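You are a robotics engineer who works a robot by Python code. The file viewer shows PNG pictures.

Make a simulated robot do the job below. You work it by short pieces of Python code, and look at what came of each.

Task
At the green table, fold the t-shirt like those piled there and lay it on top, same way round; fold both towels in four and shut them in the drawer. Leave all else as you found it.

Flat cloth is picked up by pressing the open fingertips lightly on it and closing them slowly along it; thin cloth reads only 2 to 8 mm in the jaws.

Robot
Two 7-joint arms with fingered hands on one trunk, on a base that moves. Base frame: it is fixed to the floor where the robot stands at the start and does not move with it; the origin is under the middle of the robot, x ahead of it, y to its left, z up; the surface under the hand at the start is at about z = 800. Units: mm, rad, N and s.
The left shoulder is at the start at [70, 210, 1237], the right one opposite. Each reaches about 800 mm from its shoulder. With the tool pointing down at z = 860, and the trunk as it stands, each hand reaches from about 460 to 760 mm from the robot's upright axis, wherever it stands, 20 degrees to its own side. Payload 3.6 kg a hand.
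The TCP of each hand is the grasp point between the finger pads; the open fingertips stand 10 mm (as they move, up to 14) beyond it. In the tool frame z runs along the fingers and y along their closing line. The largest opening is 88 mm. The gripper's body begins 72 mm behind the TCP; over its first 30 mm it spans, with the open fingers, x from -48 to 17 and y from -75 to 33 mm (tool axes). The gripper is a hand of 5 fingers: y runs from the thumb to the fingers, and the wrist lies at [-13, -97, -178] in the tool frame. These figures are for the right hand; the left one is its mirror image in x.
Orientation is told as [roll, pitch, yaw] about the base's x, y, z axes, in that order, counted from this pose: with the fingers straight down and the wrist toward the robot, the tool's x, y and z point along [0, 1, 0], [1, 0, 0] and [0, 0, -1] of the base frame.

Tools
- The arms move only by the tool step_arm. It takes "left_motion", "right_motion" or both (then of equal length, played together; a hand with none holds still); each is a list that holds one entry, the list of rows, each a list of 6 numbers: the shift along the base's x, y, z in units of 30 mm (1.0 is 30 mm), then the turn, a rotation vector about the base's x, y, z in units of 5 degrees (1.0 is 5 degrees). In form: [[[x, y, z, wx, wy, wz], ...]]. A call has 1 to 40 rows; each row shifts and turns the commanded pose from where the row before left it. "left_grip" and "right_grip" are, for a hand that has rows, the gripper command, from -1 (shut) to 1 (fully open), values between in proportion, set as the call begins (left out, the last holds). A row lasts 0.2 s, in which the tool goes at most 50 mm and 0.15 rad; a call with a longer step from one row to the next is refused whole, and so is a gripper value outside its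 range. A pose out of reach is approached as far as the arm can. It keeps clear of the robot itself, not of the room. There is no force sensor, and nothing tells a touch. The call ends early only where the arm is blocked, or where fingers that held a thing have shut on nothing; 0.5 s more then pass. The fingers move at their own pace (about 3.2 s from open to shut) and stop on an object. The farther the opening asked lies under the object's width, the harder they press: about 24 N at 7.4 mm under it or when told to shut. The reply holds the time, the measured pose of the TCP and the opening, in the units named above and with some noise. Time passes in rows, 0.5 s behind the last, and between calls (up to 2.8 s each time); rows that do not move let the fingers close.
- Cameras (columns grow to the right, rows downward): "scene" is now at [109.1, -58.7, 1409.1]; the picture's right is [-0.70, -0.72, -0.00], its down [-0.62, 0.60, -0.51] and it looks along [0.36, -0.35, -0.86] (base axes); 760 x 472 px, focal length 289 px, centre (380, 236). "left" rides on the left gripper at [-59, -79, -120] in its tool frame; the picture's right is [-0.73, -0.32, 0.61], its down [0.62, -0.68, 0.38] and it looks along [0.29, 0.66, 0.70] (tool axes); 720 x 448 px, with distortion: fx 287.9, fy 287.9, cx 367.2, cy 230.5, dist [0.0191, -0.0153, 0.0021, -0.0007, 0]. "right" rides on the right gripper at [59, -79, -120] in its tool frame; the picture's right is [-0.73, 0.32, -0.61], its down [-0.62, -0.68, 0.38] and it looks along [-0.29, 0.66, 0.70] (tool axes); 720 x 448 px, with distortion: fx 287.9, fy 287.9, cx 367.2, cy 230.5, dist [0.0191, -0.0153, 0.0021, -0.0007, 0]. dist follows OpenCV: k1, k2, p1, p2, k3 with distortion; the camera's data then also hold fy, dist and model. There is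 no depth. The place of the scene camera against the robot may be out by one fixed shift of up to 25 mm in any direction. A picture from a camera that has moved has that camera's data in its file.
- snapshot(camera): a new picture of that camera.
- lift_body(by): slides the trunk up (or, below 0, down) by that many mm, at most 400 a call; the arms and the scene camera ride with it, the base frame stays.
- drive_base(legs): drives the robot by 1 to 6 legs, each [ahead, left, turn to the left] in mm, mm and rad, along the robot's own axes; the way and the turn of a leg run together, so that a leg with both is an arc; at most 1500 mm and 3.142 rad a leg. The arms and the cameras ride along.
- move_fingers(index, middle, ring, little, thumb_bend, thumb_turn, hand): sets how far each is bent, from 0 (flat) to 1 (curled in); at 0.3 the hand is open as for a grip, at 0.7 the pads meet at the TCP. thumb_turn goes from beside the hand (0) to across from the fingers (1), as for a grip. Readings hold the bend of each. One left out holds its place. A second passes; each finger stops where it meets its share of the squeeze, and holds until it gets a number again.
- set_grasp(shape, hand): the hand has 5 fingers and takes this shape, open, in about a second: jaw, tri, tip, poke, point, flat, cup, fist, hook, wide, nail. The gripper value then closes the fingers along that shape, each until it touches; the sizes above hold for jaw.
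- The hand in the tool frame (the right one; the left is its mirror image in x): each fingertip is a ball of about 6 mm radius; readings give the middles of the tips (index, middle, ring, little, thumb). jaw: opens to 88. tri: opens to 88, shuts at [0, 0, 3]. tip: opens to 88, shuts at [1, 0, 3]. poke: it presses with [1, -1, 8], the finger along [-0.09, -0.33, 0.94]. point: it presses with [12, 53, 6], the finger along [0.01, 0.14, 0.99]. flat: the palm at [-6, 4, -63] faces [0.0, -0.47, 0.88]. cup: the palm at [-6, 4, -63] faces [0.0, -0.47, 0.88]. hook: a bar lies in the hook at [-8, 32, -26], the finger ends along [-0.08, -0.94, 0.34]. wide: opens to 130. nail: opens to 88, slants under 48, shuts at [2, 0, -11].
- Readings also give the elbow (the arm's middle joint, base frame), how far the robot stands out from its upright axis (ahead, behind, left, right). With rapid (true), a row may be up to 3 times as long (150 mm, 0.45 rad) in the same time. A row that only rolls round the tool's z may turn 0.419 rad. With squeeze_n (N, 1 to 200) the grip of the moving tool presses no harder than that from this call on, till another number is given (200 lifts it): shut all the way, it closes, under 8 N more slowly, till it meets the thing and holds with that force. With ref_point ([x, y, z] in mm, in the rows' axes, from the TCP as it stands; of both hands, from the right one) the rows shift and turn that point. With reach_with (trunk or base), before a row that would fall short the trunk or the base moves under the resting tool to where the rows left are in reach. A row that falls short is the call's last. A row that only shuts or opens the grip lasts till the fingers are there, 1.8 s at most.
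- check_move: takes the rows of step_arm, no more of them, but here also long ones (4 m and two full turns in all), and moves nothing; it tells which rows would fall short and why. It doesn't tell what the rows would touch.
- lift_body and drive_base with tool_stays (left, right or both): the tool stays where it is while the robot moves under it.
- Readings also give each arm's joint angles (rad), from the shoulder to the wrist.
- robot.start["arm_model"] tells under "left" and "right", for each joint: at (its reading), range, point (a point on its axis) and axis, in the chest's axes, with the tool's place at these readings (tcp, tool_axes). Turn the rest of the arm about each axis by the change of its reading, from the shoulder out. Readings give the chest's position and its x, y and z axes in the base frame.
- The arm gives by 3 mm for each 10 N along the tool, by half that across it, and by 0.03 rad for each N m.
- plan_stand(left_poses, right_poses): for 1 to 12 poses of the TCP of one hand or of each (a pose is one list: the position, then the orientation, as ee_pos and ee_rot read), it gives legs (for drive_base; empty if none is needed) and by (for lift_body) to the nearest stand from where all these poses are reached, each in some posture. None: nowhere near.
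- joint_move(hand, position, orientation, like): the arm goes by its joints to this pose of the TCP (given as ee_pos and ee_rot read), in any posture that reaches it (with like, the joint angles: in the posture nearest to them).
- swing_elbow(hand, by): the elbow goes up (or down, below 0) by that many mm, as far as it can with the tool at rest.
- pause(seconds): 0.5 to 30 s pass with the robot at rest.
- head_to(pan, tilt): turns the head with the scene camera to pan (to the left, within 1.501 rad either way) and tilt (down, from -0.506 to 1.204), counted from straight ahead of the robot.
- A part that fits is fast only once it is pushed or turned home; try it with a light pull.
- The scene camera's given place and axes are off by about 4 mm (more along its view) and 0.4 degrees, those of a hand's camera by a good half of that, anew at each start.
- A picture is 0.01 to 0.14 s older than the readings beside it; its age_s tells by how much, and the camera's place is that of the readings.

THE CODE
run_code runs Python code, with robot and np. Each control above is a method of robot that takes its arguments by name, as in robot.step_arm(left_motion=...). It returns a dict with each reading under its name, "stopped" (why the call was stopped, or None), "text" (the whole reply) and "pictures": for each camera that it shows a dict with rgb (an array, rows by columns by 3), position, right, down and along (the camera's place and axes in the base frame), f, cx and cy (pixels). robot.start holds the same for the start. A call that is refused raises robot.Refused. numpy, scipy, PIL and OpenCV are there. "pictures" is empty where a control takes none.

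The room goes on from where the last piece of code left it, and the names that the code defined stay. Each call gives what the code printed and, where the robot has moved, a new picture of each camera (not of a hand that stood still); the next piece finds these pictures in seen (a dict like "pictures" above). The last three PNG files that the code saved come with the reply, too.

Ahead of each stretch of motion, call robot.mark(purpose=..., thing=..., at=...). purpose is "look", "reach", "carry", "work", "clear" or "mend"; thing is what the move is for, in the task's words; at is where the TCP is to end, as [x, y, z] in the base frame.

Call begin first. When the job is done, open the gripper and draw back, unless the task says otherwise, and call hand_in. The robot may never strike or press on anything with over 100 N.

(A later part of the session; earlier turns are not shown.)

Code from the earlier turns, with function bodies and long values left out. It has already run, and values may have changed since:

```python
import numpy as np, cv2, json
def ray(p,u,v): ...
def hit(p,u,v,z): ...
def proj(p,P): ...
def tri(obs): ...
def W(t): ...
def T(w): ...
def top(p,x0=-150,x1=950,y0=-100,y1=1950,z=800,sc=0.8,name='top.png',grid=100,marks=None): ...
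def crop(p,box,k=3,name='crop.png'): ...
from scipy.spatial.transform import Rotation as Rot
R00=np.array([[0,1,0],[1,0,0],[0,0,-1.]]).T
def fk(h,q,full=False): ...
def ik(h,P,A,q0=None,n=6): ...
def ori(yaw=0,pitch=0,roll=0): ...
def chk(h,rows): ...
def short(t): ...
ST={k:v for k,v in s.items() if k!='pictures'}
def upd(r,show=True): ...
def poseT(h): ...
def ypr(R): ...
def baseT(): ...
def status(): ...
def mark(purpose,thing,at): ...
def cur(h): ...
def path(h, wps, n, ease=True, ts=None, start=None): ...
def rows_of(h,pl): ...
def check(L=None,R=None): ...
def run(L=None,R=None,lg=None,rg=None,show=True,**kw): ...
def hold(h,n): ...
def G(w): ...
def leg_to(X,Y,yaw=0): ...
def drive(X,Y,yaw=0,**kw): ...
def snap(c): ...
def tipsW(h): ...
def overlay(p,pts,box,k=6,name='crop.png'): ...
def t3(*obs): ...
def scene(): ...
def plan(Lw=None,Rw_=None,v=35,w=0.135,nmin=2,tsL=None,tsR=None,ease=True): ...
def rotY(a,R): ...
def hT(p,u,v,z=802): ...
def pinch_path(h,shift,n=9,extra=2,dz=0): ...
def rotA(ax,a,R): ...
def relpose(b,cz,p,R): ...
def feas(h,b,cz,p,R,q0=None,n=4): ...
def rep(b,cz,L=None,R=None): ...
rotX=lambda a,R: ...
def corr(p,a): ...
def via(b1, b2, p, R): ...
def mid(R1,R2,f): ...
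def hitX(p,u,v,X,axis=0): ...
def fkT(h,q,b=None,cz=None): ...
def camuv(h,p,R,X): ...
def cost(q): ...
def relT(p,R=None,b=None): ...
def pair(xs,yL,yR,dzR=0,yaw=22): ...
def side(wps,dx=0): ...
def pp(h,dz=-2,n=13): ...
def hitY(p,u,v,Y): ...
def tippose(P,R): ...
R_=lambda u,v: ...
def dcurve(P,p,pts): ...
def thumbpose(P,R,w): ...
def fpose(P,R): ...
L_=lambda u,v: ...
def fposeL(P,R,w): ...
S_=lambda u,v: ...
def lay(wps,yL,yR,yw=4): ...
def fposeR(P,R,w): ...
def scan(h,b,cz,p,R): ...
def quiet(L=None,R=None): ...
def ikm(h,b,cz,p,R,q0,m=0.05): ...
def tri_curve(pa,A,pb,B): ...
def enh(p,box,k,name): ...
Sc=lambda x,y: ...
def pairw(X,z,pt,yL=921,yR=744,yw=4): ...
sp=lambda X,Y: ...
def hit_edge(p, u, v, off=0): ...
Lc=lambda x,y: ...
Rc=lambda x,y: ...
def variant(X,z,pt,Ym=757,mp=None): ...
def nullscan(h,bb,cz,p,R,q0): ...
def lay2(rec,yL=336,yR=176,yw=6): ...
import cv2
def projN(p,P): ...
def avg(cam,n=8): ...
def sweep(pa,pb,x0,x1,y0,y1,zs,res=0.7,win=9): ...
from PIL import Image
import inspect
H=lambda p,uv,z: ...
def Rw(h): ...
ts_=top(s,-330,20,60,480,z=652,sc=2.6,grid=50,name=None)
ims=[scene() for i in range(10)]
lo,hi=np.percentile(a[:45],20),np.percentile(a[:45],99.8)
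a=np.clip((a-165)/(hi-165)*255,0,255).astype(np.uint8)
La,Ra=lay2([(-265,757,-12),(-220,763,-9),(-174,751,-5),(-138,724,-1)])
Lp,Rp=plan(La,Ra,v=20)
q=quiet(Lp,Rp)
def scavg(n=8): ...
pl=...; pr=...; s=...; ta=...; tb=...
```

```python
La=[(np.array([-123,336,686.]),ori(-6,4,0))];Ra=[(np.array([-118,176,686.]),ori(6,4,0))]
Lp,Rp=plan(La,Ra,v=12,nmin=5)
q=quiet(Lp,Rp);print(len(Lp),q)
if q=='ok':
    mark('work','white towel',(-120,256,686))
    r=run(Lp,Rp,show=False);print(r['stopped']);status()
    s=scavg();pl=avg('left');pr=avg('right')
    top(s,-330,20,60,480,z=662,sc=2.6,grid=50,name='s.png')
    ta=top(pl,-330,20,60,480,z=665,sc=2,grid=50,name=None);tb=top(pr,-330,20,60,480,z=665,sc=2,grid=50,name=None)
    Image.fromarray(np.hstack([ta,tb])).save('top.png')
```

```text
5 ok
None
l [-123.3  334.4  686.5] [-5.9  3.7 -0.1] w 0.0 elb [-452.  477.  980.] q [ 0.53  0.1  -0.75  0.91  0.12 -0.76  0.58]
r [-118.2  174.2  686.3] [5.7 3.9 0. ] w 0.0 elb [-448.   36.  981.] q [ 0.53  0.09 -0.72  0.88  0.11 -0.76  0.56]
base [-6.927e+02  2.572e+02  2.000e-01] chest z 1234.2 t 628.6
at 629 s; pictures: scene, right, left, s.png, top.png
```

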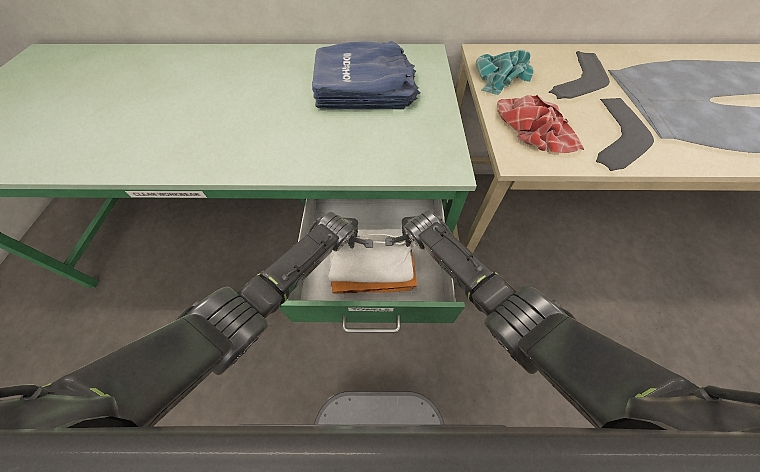

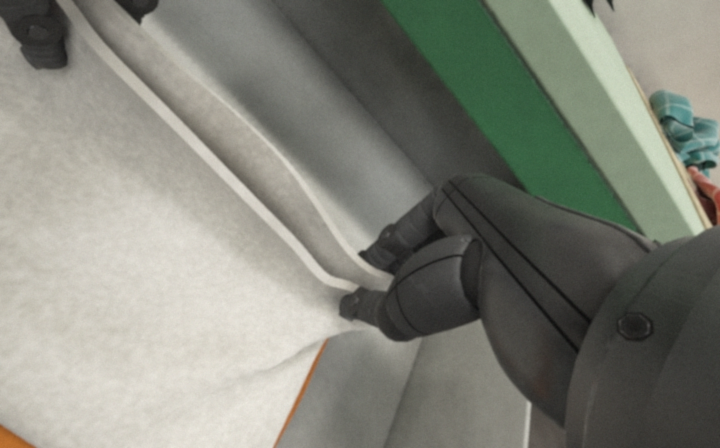

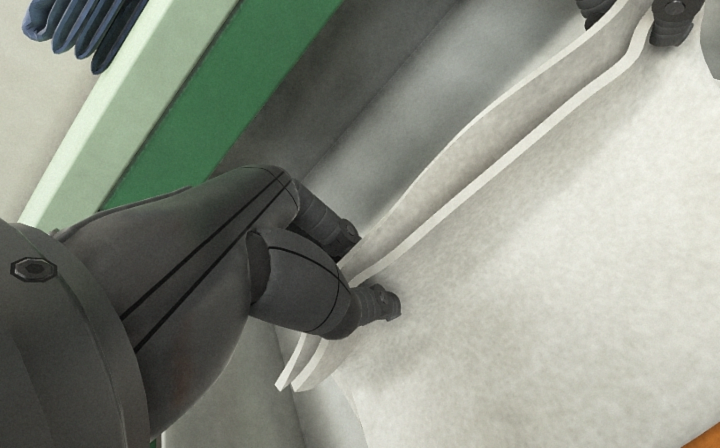

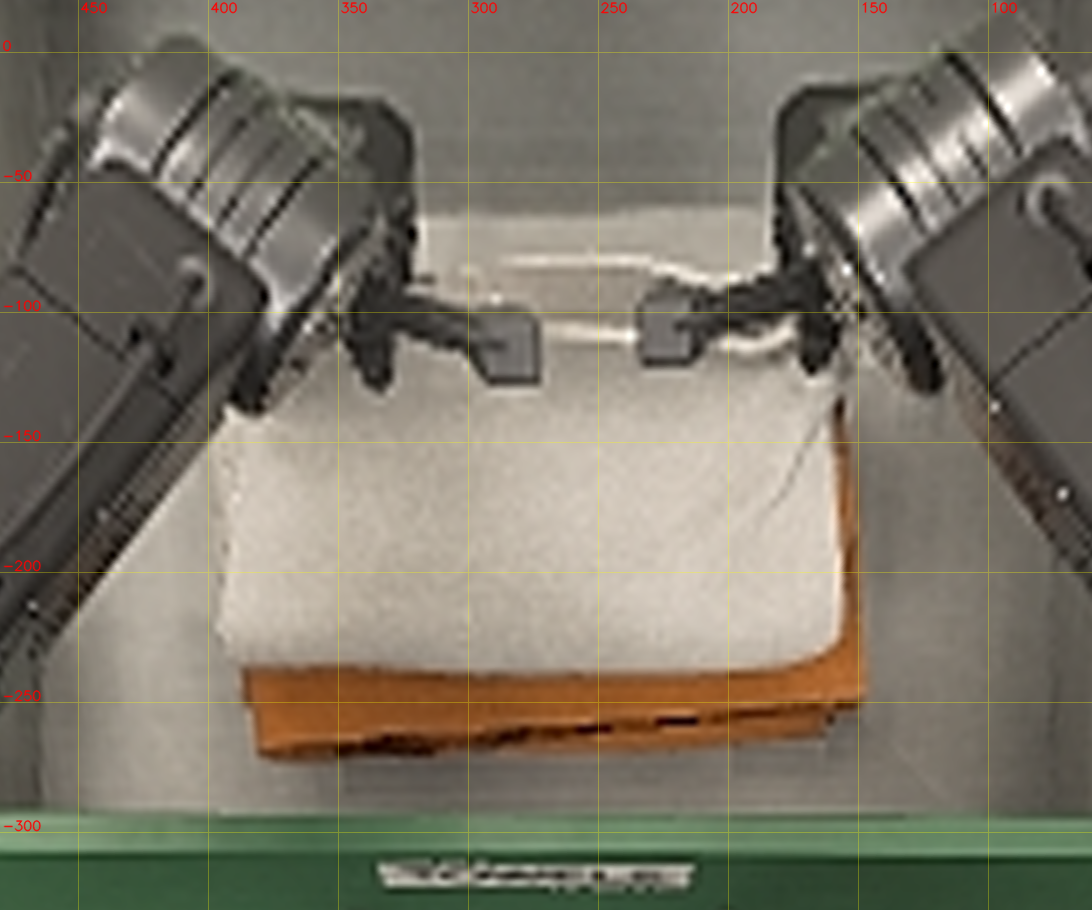

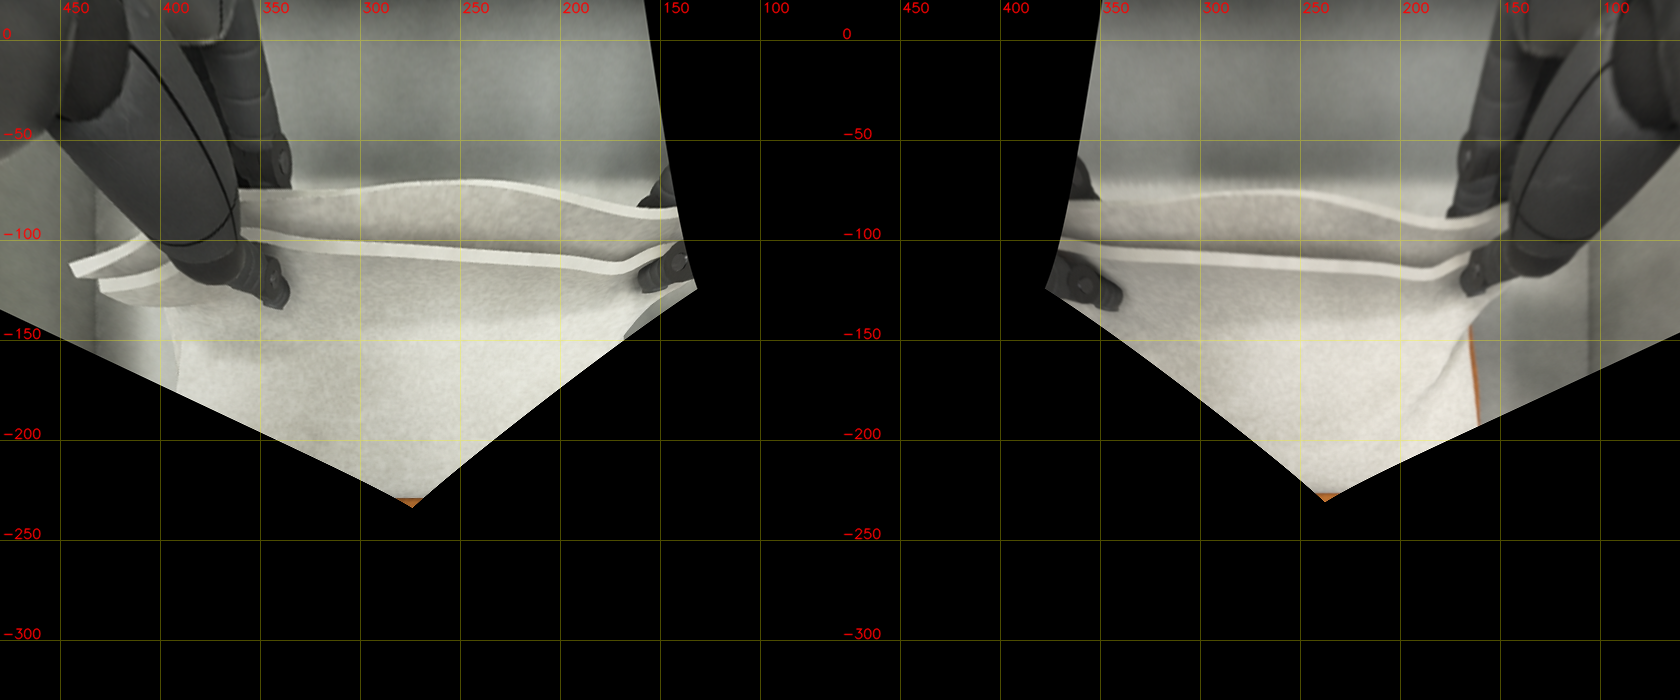

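```python
La=[(np.array([-118,336,690.]),ori(-6,4,0))];Ra=[(np.array([-113,176,690.]),ori(6,4,0))]
Lp=path('left',La,13);Rp=path('right',Ra,13)
q=quiet(Lp,Rp);print(len(Lp),q)
if q=='ok':
    mark('clear','white towel',(-115,256,690))
    r=run(Lp,Rp,lg=G(80),rg=G(80),show=False);print(r['stopped']);status()
    s=scavg();pl=avg('left');pr=avg('right')
    top(s,-330,20,60,480,z=662,sc=2.6,grid=50,name='s.png')
    ta=top(pl,-330,20,60,480,z=665,sc=2,grid=50,name=None);tb=top(pr,-330,20,60,480,z=665,sc=2,grid=50,name=None)
    Image.fromarray(np.hstack([ta,tb])).save('top.png')
    print(np.round(T(tipsW('left'))),np.round(T(tipsW('right'))))
```

```text
13 ok
None
l [-118.4  335.3  691.2] [-5.9  3.7 -0.1] w 79.2 elb [-450.  478.  982.] q [ 0.54  0.1  -0.74  0.91  0.13 -0.77  0.57]
r [-113.   175.6  690.4] [ 5.7  3.9 -0.1] w 80.3 elb [-444.   38.  984.] q [ 0.55  0.08 -0.72  0.87  0.12 -0.76  0.55]
base [-6.927e+02  2.572e+02  2.000e-01] chest z 1234.2 t 632.9
[[ -76.  327.  685.]
 [ -72.  339.  685.]
 [ -71.  353.  688.]
 [ -69.  366.  704.]
 [-164.  340.  692.]] [[ -72.  185.  684.]
 [ -67.  171.  684.]
 [ -65.  157.  688.]
 [ -62.  144.  703.]
 [-160.  171.  691.]]
at 633 s; pictures: scene, right, left, s.png, top.png
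```

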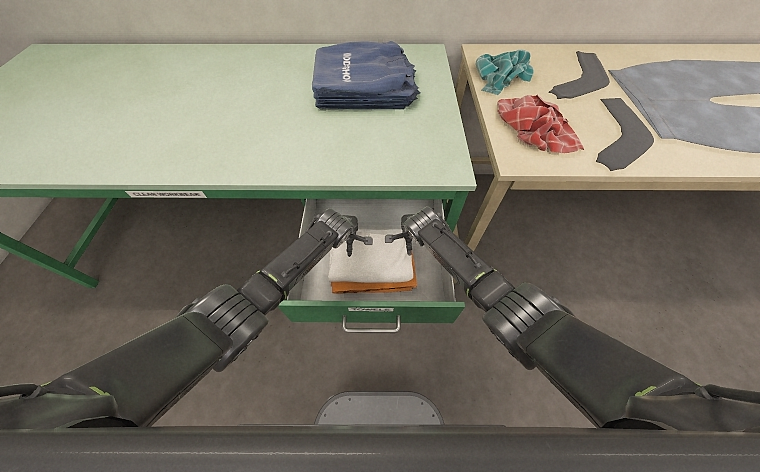

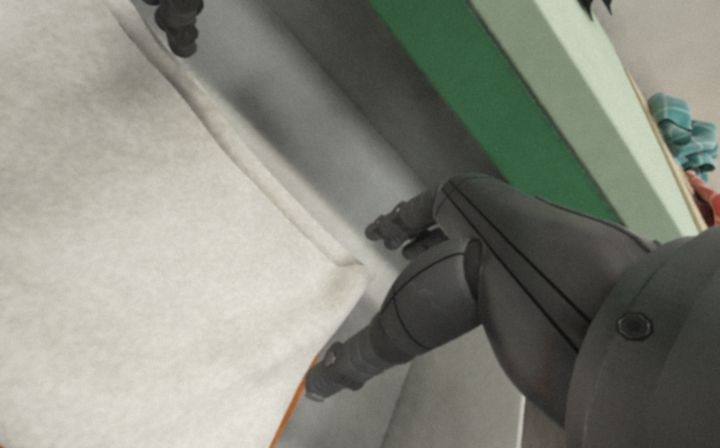

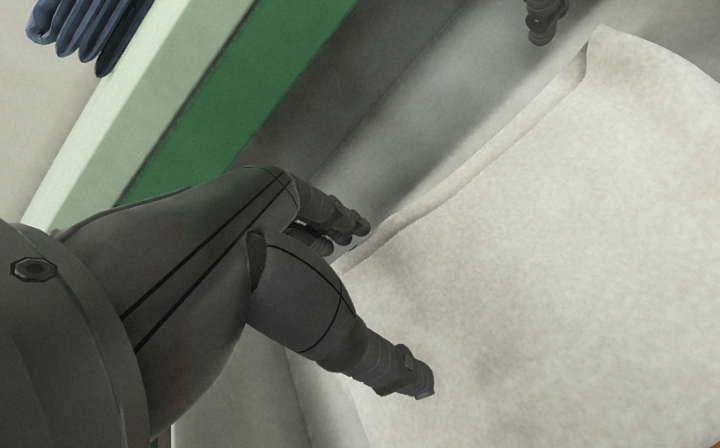

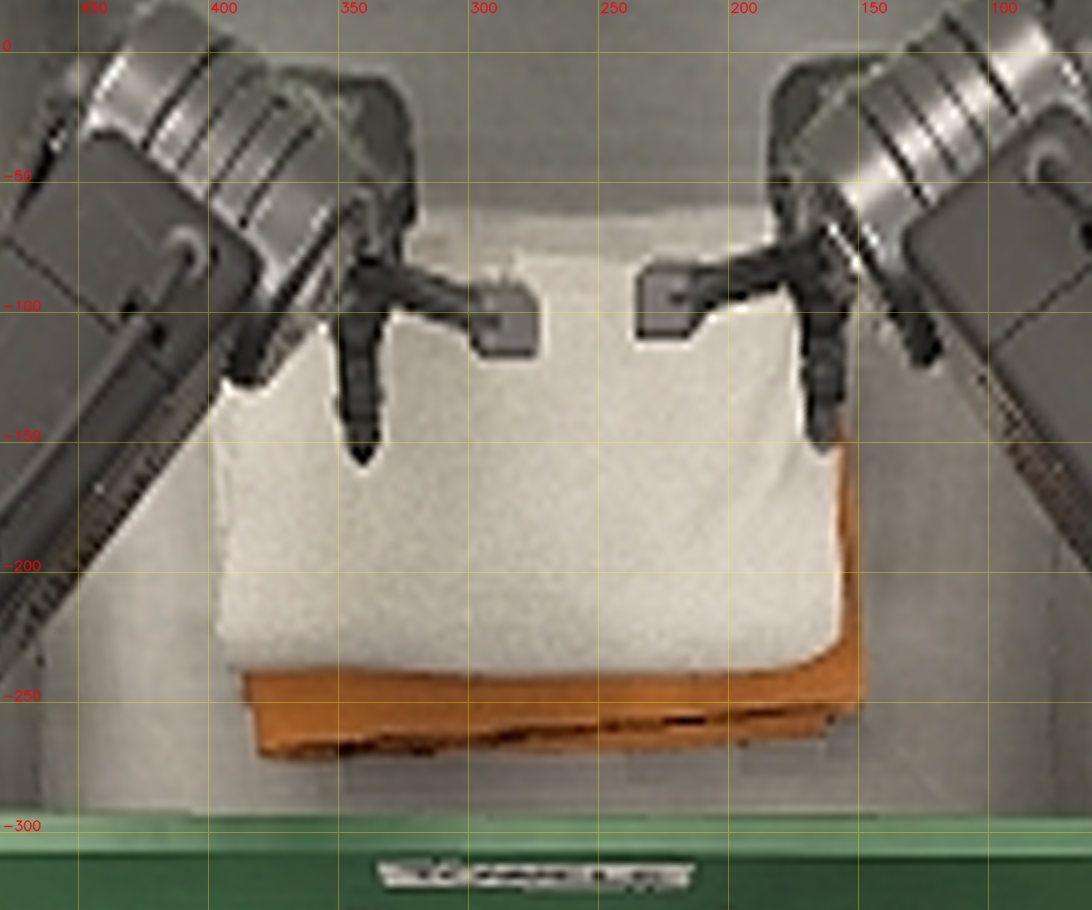

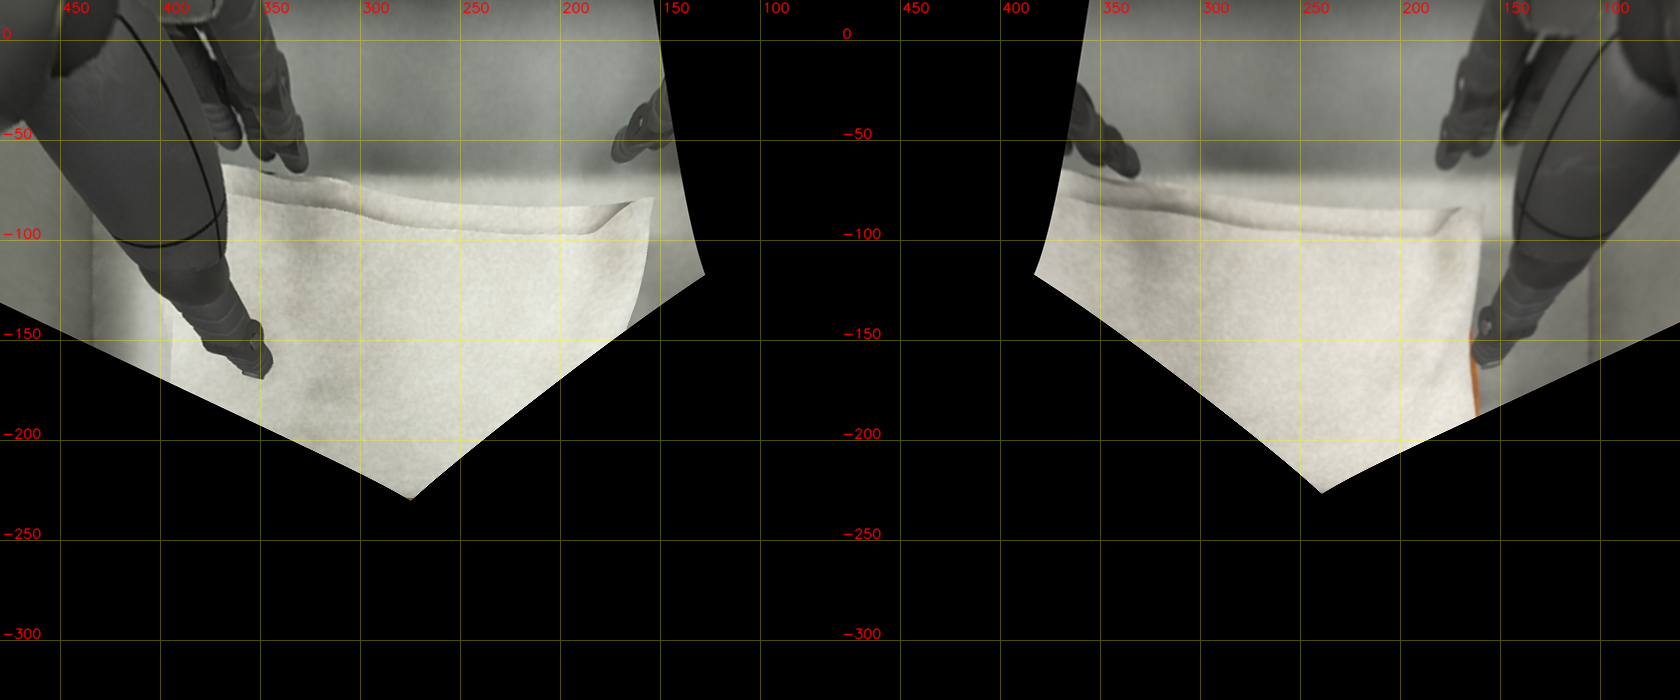

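```python
pl0,pr0=pl,pr
La=[(np.array([-120,337,740.]),ori(-6,2,0)),(np.array([-125,345,850.]),ori(-6,-4,0))];Ra=[(np.array([-116,175,740.]),ori(6,2,0)),(np.array([-125,167,850.]),ori(6,-4,0))]
Lp,Rp=plan(La,Ra,v=32)
q=quiet(Lp,Rp);print(len(Lp),q)
if q=='ok':
    mark('clear','white towel',(-125,256,850))
    r=run(Lp,Rp,show=False);print(r['stopped']);status()
    s=scavg();pl=avg('left');pr=avg('right')
    top(s,-330,20,60,480,z=662,sc=2.6,grid=50,name='s.png')
    ta=top(pl,-330,20,60,480,z=665,sc=2,grid=50,name=None);tb=top(pr,-330,20,60,480,z=665,sc=2,grid=50,name=None)
    Image.fromarray(np.hstack([ta,tb])).save('top.png')
```

```text
7 ok
None
l [-125.9  345.2  850.9] [-5.8 -4.2  0.3] w 79.2 elb [-467.  543.  982.] q [ 0.49  0.32 -0.71  1.62  0.14 -1.2   0.64]
r [-125.3  166.9  850.3] [ 5.9 -4.2  0.1] w 80.3 elb [-469.  -27.  977.] q [ 0.46  0.3  -0.66  1.63  0.12 -1.2   0.6 ]
base [-6.927e+02  2.572e+02  2.000e-01] chest z 1234.4 t 634.7
at 635 s; pictures: scene, right, left, s.png, top.png
```

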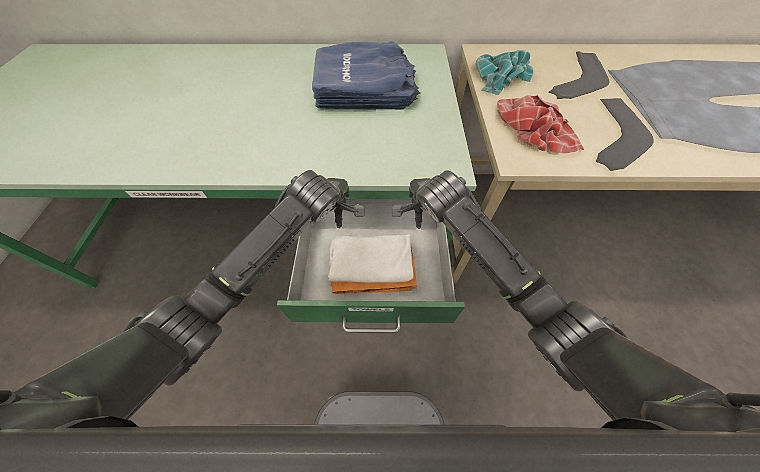

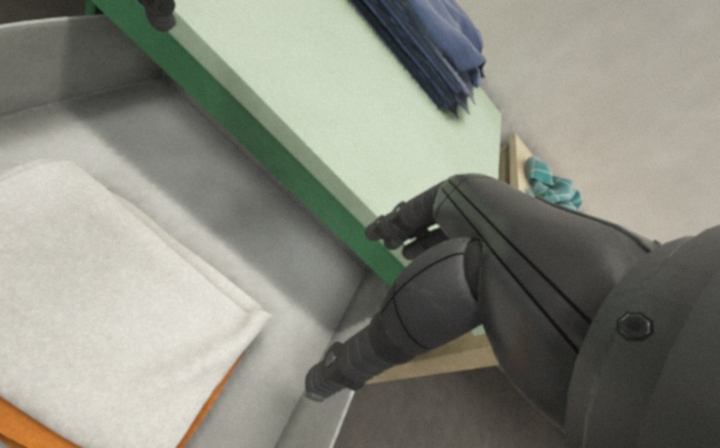

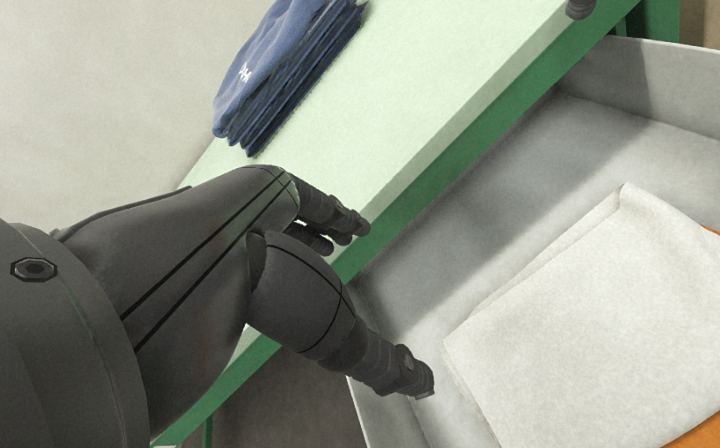

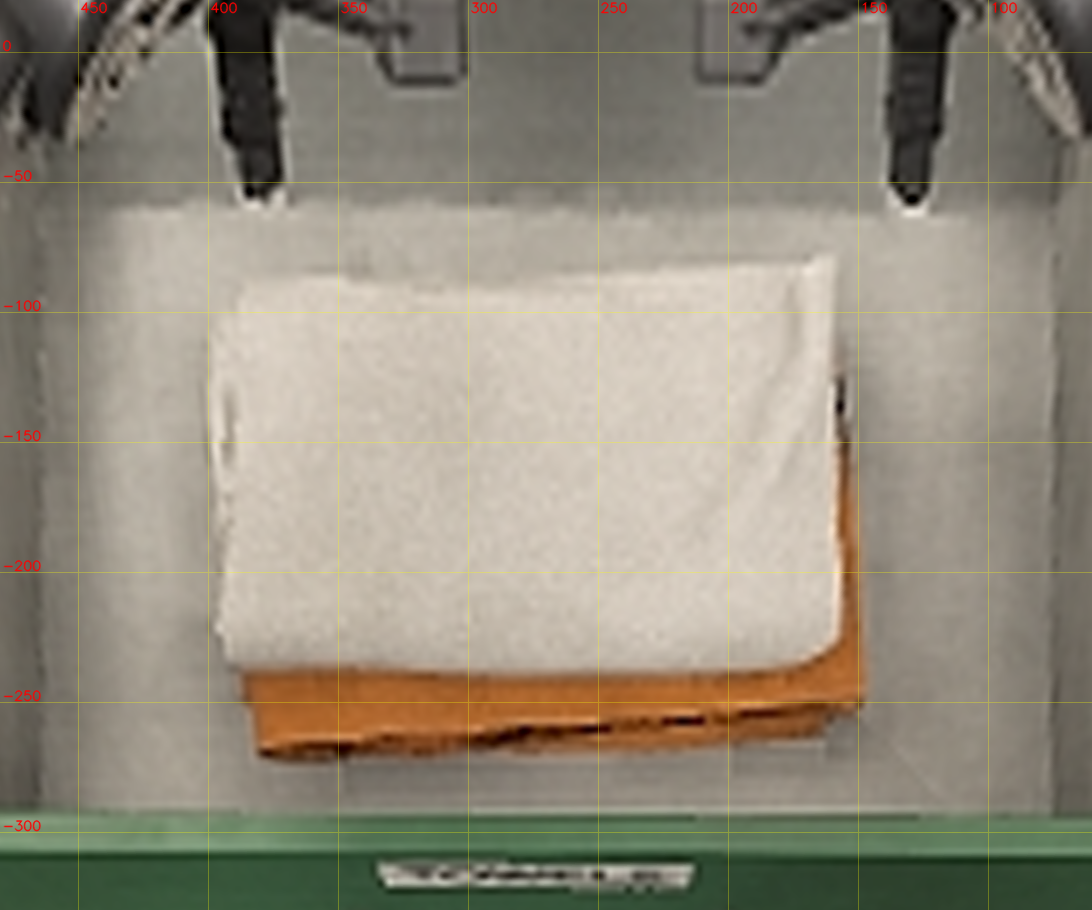

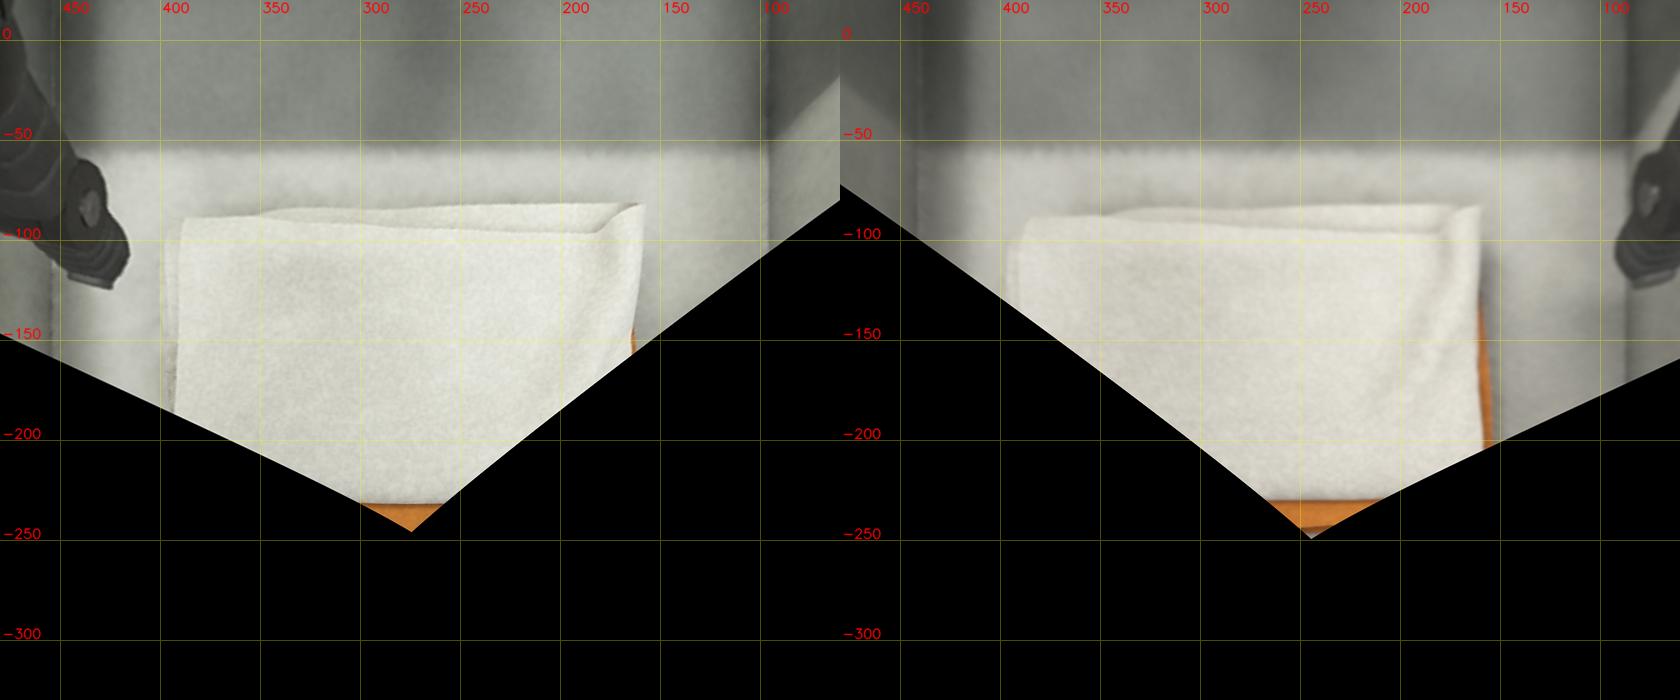

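```python
pl=avg('left',12);pr=avg('right',12)
def enh2(p,box,k,name,lo=5,hi=99.8):
    a=np.array(Image.fromarray(p['g'].astype(np.float32)).crop(box).resize((int((box[2]-box[0])*k),int((box[3]-box[1])*k)),Image.BICUBIC))
    l,h_=np.percentile(a,lo),np.percentile(a,hi)
    Image.fromarray(np.clip((a-l)/(h_-l)*255,0,255).astype(np.uint8)).save(name)
enh2(pl,(420,160,720,448),3.5,'a.png',lo=25)
enh2(pr,(0,130,300,448),3.2,'b.png',lo=25)
t3((pl,625,183),(pr,270,315))
t3((pl,443,339),(pr,71,161))
```

```text
[-84.1 161.4 667.3] [0.5 0.5]
[-85.1 389.  656.7] [0. 0.]
at 635 s; pictures: a.png, b.png
```

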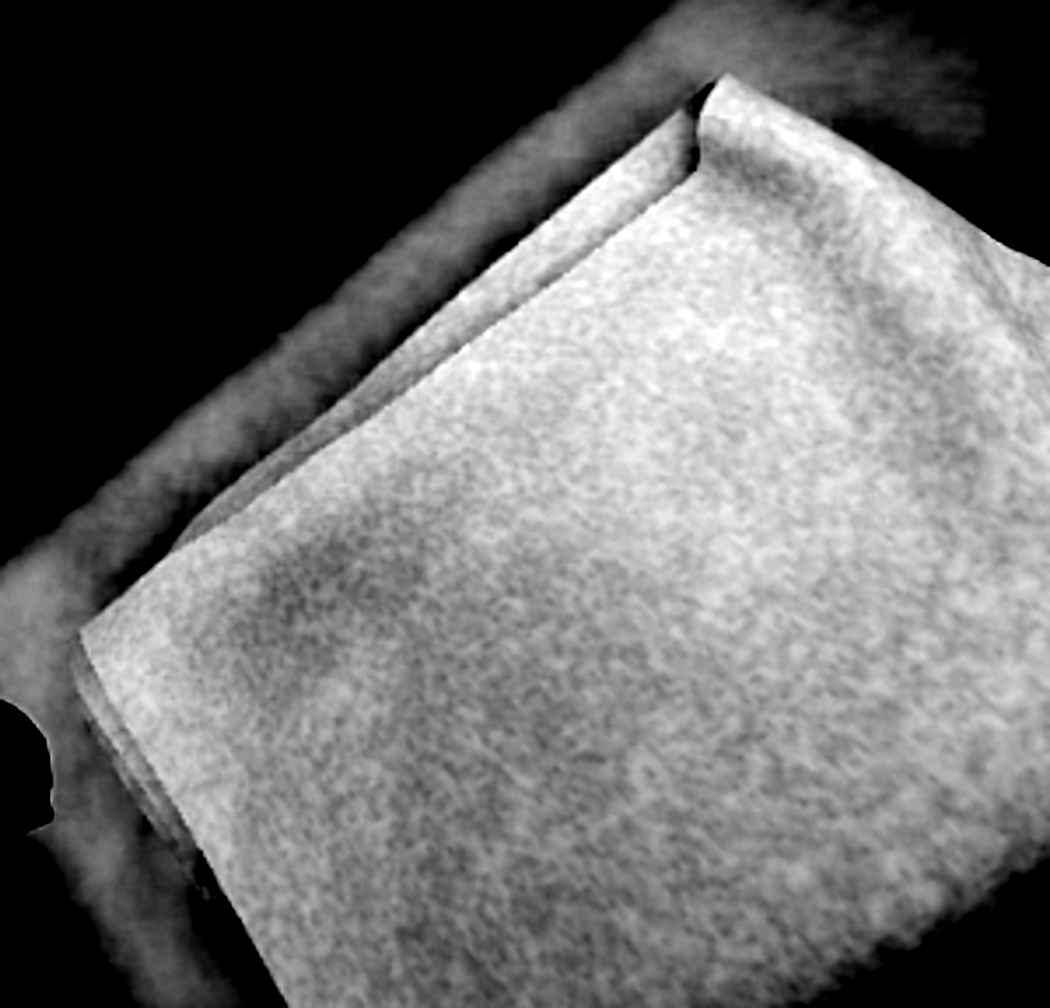

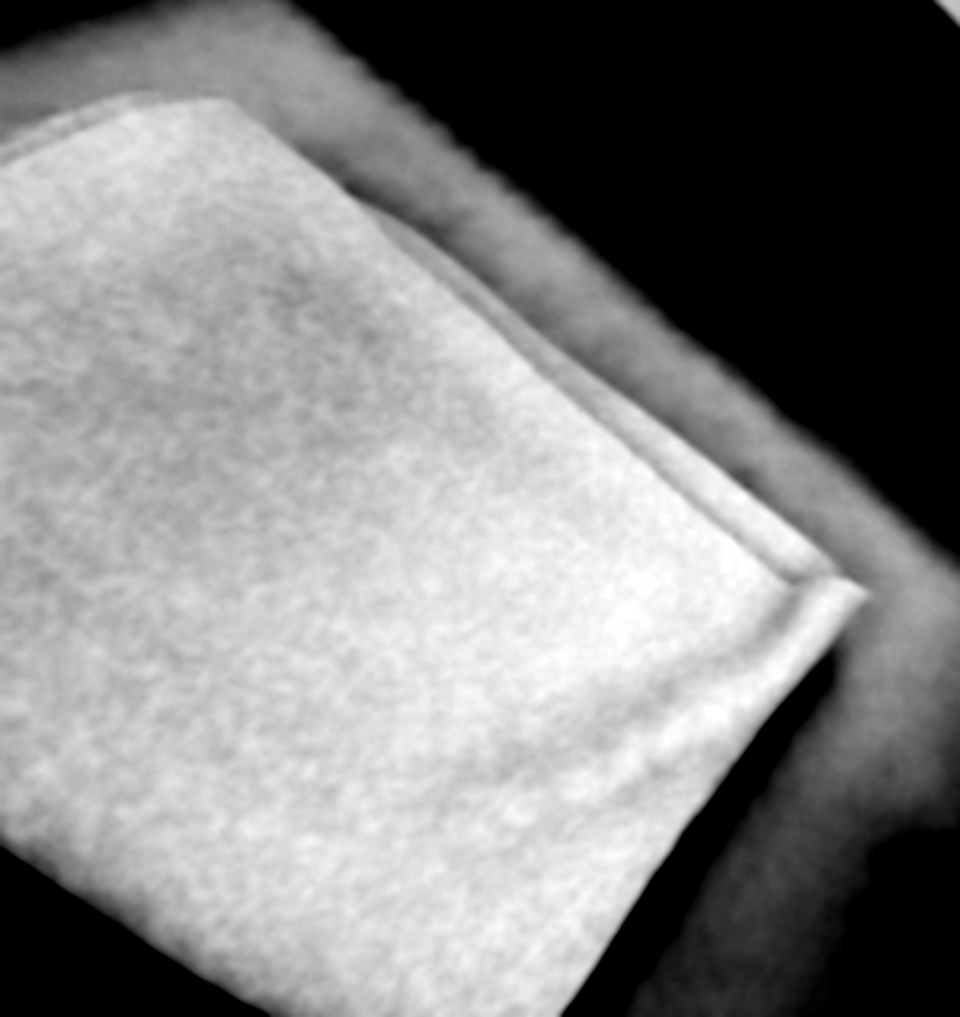

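```python
Xs,Ys,Z,Sc=sweep(pl,pr,-240,-40,130,420,np.arange(610,700,1.0))
np.set_printoptions(linewidth=200)
ys=np.arange(400,150,-15)
print('     ',ys)
for x in range(-70,-230,-12):
    i=np.argmin(abs(Xs-x))
    print(x,' '.join(('%3d'%Z[i,np.argmin(abs(Ys-y))] if Sc[i,np.argmin(abs(Ys-y))]>0.3 else '  .') for y in ys))
im=cv2.applyColorMap(np.clip((Z-630)/55*255,0,255).astype(np.uint8),cv2.COLORMAP_TURBO)[...,::-1].copy();im[Sc<0.3]=0
Image.fromarray(im).resize((im.shape[1]*2,im.shape[0]*2)).save('h.png')
enh(s,(315,222,430,302),10,'a.png')
```

```text
[400 385 370 355 340 325 310 295 280 265 250 235 220 205 190 175 160]
-70 674 688 696 633 693 695 627 699 694 626 633 636 638 638 634 696 681
-82 655 698 651 654 646 654 651 646 647 648 650 650 650 652 660 699 699
-94 658 661 662 661 656 656 656 654 654 656 656 656 684 658 669 672 673
-106 660 664 664 698 659 658 696 654 653 690 692 690 699 692 672 672 670
-118 662 664 664 662 660 658 656 654 654 655 656 657 658 659 662 672 668
-130   . 664 662 660 658 658 655 655 654 655 656 657 658 659 664 669 665
-142   .   . 663 659 658 656 654 653 654 655 656 657 658 659 667 666 654
-154   .   .   . 659 655 654 654 653 654 655 656 657 659 660 670 666 653
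-166   .   .   .   . 655 652 652 653 654 655 656 657 659 663 671   .   .
-178   .   .   .   .   . 654 651 654 655 656 656 658 662 666   .   .   .
-190   .   .   .   .   .   . 654 654 656 656 658 659 663   .   .   .   .
-202   .   .   .   .   .   .   . 653 655 656 659 661   .   .   .   .   .
-214   .   .   .   .   .   .   .   . 656 658 661   .   .   .   .   .   .
-226   .   .   .   .   .   .   .   . 612 661   .   .   .   .   .   .   .
at 635 s; pictures: h.png, a.png
```

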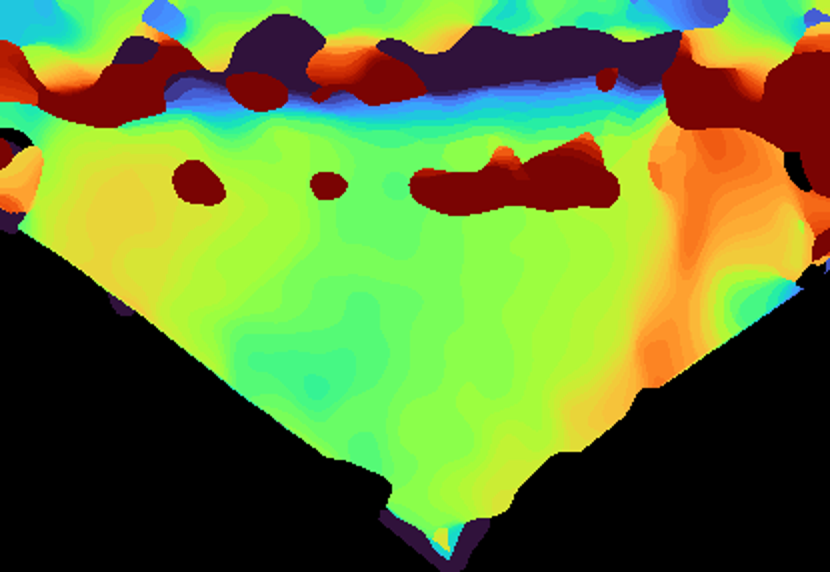

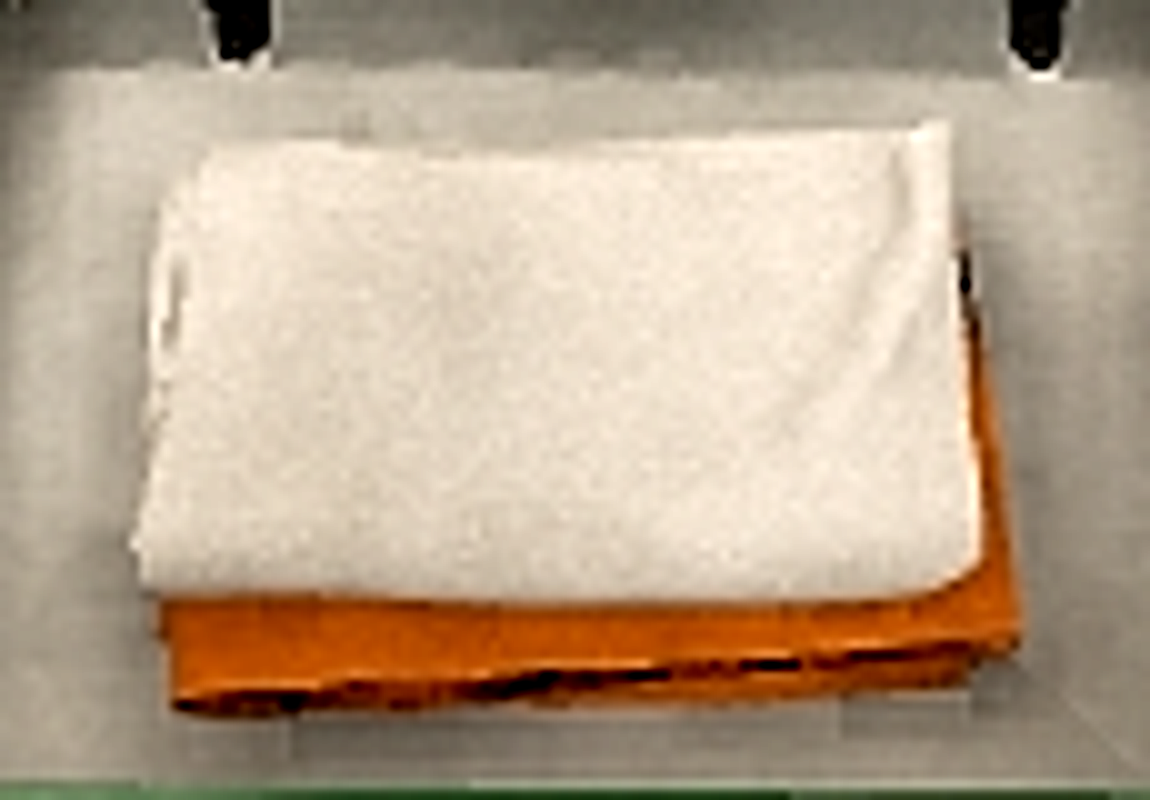

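```python
for nm,uv,z in (('top NR',(315+102-.5,222+64.2-.5),638),('bottom NR',(315+97-.5,222+68.5-.5),617),('top NL',(315+17.2-.5,222+69.5-.5),640),('bottom NL',(315+19-.5,222+71.5-.5),622),('bottom mid',(315+60-.5,222+71-.5),617),('top mid',(315+60-.5,222+66.5-.5),634)):
    print(nm,H(s,uv,z))
a=s['rgb'][268:302,320:428];Image.fromarray(a).resize((108*12,34*12),Image.LANCZOS).save('a.png')
```

```text
top NR [-240.  145.]
bottom NR [-245.  157.]
top NL [-258.  385.]
bottom NL [-257.  383.]
bottom mid [-253.  265.]
top mid [-246.  265.]
at 635 s; pictures: a.png
```

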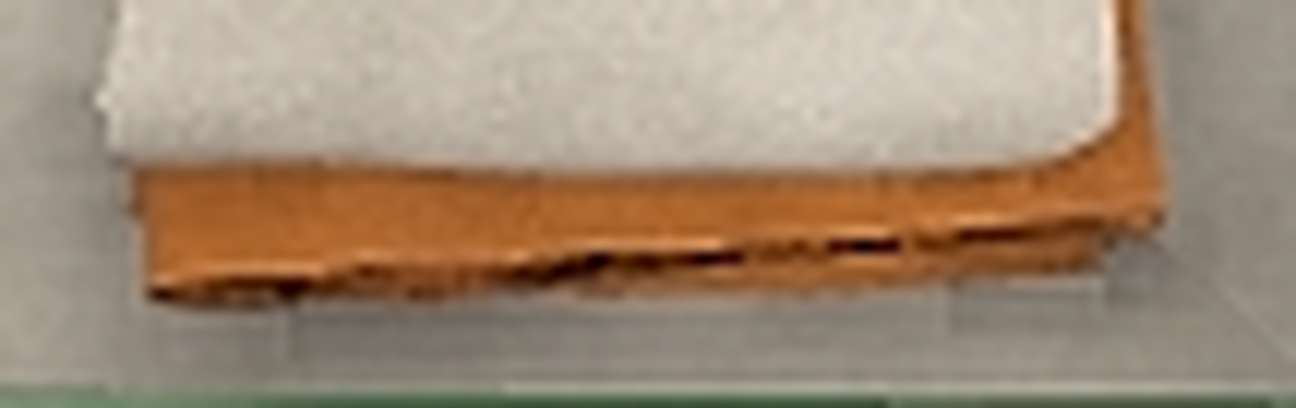

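```python
b=baseT()
for cz in (1100,1070,1040):
  for pit,yaw in ((-55,8),(-62,8)):
    q0=np.array(ST['right_joint angles'])
    for X in (-365,-250,-130,-10):
        out=ikm('right',b,cz,np.array([X,160,700.]),ori(yaw,pit,0),q0)
        print(cz,pit,X,[np.round(o,2) for o in out] if isinstance(out,tuple) else out)
        if isinstance(out,tuple): q0=out[0]
```

```text
1100 -55 -365 [np.float64(0.0), array([ 0.09,  0.75, -1.49,  1.93, -1.54, -1.35,  1.97])]
1100 -55 -250 [np.float64(0.0), array([-0.43, -0.06, -0.17,  1.78, -0.06,  0.24, -0.07])]
1100 -55 -130 [np.float64(0.0), array([-0.05, -0.07, -0.13,  1.46, -0.04,  0.18, -0.04])]
1100 -55 -10 [np.float64(0.0), array([ 0.4 , -0.09, -0.1 ,  0.88, -0.03,  0.32, -0.01])]
1100 -62 -365 [np.float64(0.0), array([ 0.03,  0.7 , -1.42,  1.82, -1.71, -1.36,  2.07])]
1100 -62 -250 [np.float64(0.0), array([-0.4 , -0.06, -0.17,  1.67, -0.05,  0.44, -0.06])]
1100 -62 -130 [np.float64(0.0), array([-0.02, -0.07, -0.13,  1.35, -0.04,  0.39, -0.03])]
1100 -62 -10 [np.float64(0.0), array([ 0.46, -0.1 , -0.09,  0.7 , -0.04,  0.56, -0.01])]
1070 -55 -365 [np.float64(0.0), array([ 0.06,  0.79, -1.43,  2.05, -1.53, -1.31,  1.88])]
1070 -55 -250 [np.float64(0.0), array([-0.45, -0.06, -0.18,  1.9 , -0.06,  0.14, -0.07])]
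1070 -55 -130 [np.float64(0.0), array([-0.07, -0.07, -0.14,  1.58, -0.04,  0.08, -0.04])]
1070 -55 -10 [np.float64(0.0), array([ 0.36, -0.08, -0.11,  1.05, -0.03,  0.19, -0.01])]
1070 -62 -365 [np.float64(0.0), array([ 0.05,  0.75, -1.44,  1.95, -1.67, -1.36,  1.98])]
1070 -62 -250 [np.float64(0.0), array([-0.43, -0.05, -0.17,  1.8 , -0.05,  0.35, -0.07])]
1070 -62 -130 [np.float64(0.0), array([-0.05, -0.07, -0.14,  1.49, -0.04,  0.28, -0.03])]
1070 -62 -10 [np.float64(0.0), array([ 0.39, -0.09, -0.1 ,  0.92, -0.04,  0.41, -0.01])]
1040 -55 -365 [np.float64(0.0), array([ 0.02,  0.82, -1.38,  2.17, -1.51, -1.28,  1.8 ])]
1040 -55 -250 [np.float64(0.0), array([-0.47, -0.07, -0.19,  2.01, -0.07,  0.05, -0.07])]
1040 -55 -130 [np.float64(0.0), array([-0.07, -0.08, -0.15,  1.69, -0.04, -0.03, -0.04])]
1040 -55 -10 [np.float64(0.0), array([ 0.34, -0.08, -0.12,  1.19, -0.02,  0.07, -0.02])]
1040 -62 -365 [np.float64(0.0), array([ 0.07,  0.79, -1.45,  2.07, -1.64, -1.36,  1.9 ])]
1040 -62 -250 [np.float64(0.0), array([-0.46, -0.05, -0.18,  1.92, -0.06,  0.25, -0.07])]
1040 -62 -130 [np.float64(0.0), array([-0.07, -0.07, -0.15,  1.61, -0.04,  0.18, -0.04])]
1040 -62 -10 [np.float64(0.0), array([ 0.35, -0.08, -0.11,  1.09, -0.03,  0.28, -0.01])]
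at 635 s; pictures: none, as the robot has not moved
```

```python
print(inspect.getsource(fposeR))
Rpush=ori(6,-55,0)
print(np.round(fposeR(np.array([-14,160,695.]),Rpush,0)))
La=[(np.array([-262,525,940.]),ori(-6,-22,0))];Ra=[(np.array([-250,162,858.]),ori(6,-32,0)),(np.array([-362,160,845.]),Rpush)]
Lp,Rp=plan(La,Ra,v=32)
print(len(Lp),quiet(Lp,Rp))
```

```text
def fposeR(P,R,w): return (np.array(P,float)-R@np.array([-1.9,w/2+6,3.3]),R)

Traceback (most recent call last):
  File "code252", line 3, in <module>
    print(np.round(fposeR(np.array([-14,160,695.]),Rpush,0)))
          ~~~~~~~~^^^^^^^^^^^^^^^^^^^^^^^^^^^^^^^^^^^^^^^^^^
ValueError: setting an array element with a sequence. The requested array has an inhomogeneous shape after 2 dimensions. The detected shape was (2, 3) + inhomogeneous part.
at 635 s; pictures: none, as the robot has not moved
```

```python
Rpush=ori(6,-60,0)
La=[(np.array([-262,525,940.]),ori(-6,-22,0))];Ra=[(np.array([-250,162,856.]),ori(6,-34,0)),(np.array([-364,160,840.]),Rpush)]
Lp,Rp=plan(La,Ra,v=30,nmin=13)
q=quiet(Lp,Rp);print(len(Lp),q)
if q=='ok':
    mark('reach','drawer',(-364,160,688))
    r=run(Lp,Rp,rg=-1,show=False);print(r['stopped']);status()
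    s=scavg();pr=avg('right')
    print(np.round(T(tipsW('right'))))
```

```text
13 ok
None
l [-262.3  525.2  940.8] [ -6.  -22.3   0.1] w 79.2 elb [-652.  729. 1077.] q [-0.34  1.05 -0.12  2.37  0.13 -0.82  0.91]
r [-364.4  159.8  839.8] [  6.  -60.1   0.1] w 8.2 elb [-728.  -81.  973.] q [-0.46  0.48 -0.78  1.87 -2.05 -0.92  2.14]
base [-6.927e+02  2.572e+02  2.000e-01] chest z 1233.7 t 638.8
[[-346.  168.  868.]
 [-360.  152.  841.]
 [-361.  138.  842.]
 [-367.  124.  848.]
 [-363.  161.  838.]]
at 639 s; pictures: scene, right, left
```

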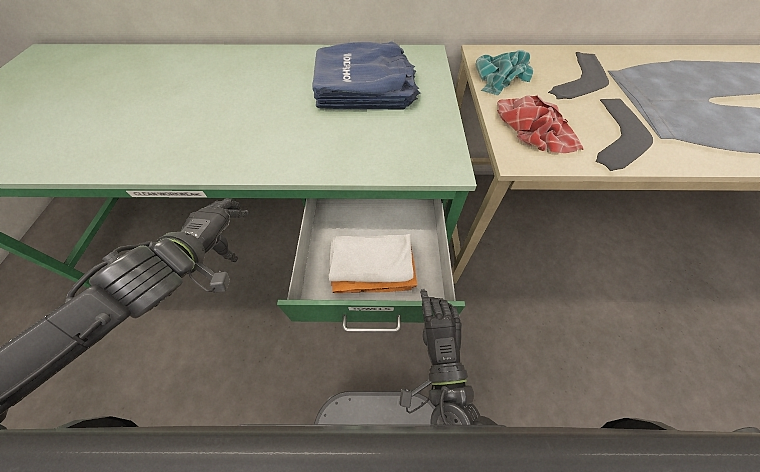

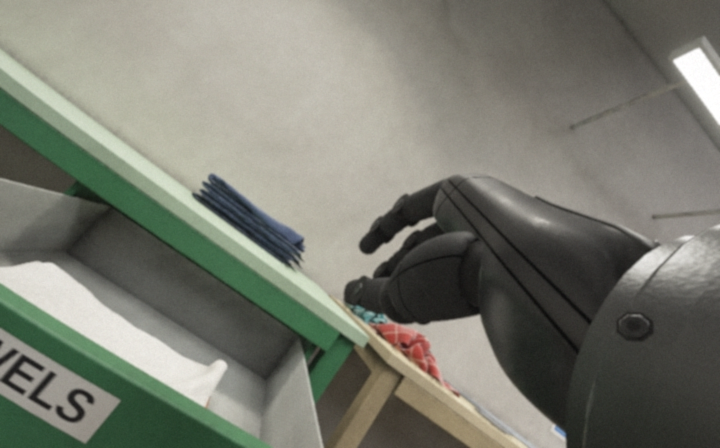

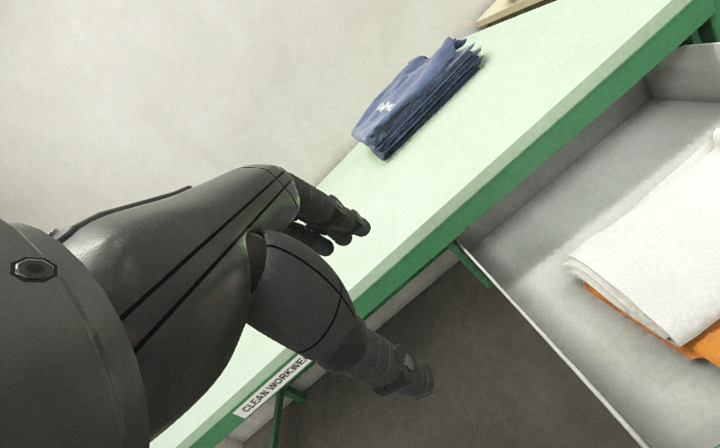

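```python
print(r['text'][:2500])
pl=avg('left',12)
a=Image.fromarray(pl['rgb']).crop((540,200,720,400)).resize((1080,1200),Image.BICUBIC);a=np.array(a).astype(float)
Image.fromarray(np.clip((a-90)*1.55,0,255).astype(np.uint8)).save('a.png')
```

```text
t: 638.8
left_ee_pos: [452.2, -50.8, 940.8]
left_ee_rot: [0.002, -0.389, -1.016]
left_grip_width: 79.2
left_shape: jaw
left_bend: [0.34, 0.33, 0.34, 0.34, 0.36, 0.98]
left_fingertips: [[-4.0, 43.2, 3.6], [8.5, 45.8, 3.5], [22.5, 45.7, 0.2], [35.7, 45.5, -15.4], [-0.4, -45.3, 2.1]]
left_joint angles: [-0.34, 1.049, -0.122, 2.37, 0.131, -0.82, 0.911]
left_elbow: [374.0, 382.0, 1077.0]
right_ee_pos: [100.9, -194.1, 839.8]
right_ee_rot: [0.002, -1.049, -0.806]
right_grip_width: 8.2
right_shape: jaw
right_bend: [0.45, 0.71, 0.71, 0.71, 0.71, 1.0]
right_fingertips: [[6.0, 33.8, 3.0], [-8.5, 2.7, 2.4], [-22.3, 2.6, 0.0], [-35.7, 3.9, -9.8], [1.2, -0.8, 2.1]]
right_joint angles: [-0.459, 0.483, -0.778, 1.871, -2.054, -0.915, 2.14]
right_elbow: [-312.0, -54.0, 973.0]
left joints allow a turn about the tool's z of: [0.524, -0.698]
right joints allow a turn about the tool's z of: [1.745, -2.443]
trunk travel left (down, up): [-770.0, 170.0]
robot x, y, heading: [-23.3, 125.0, -0.908]
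stands out: [490.0, 270.0, 550.0, 410.0]
chest position: [-25.8, 124.5, 1233.7]
chest axes: [[0.617, -0.7869, -0.0005], [0.7869, 0.617, -0.0007], [0.0009, 0.0, 1.0]]
head pan, tilt: [-0.002, 1.0]
at 639 s; pictures: a.png
```

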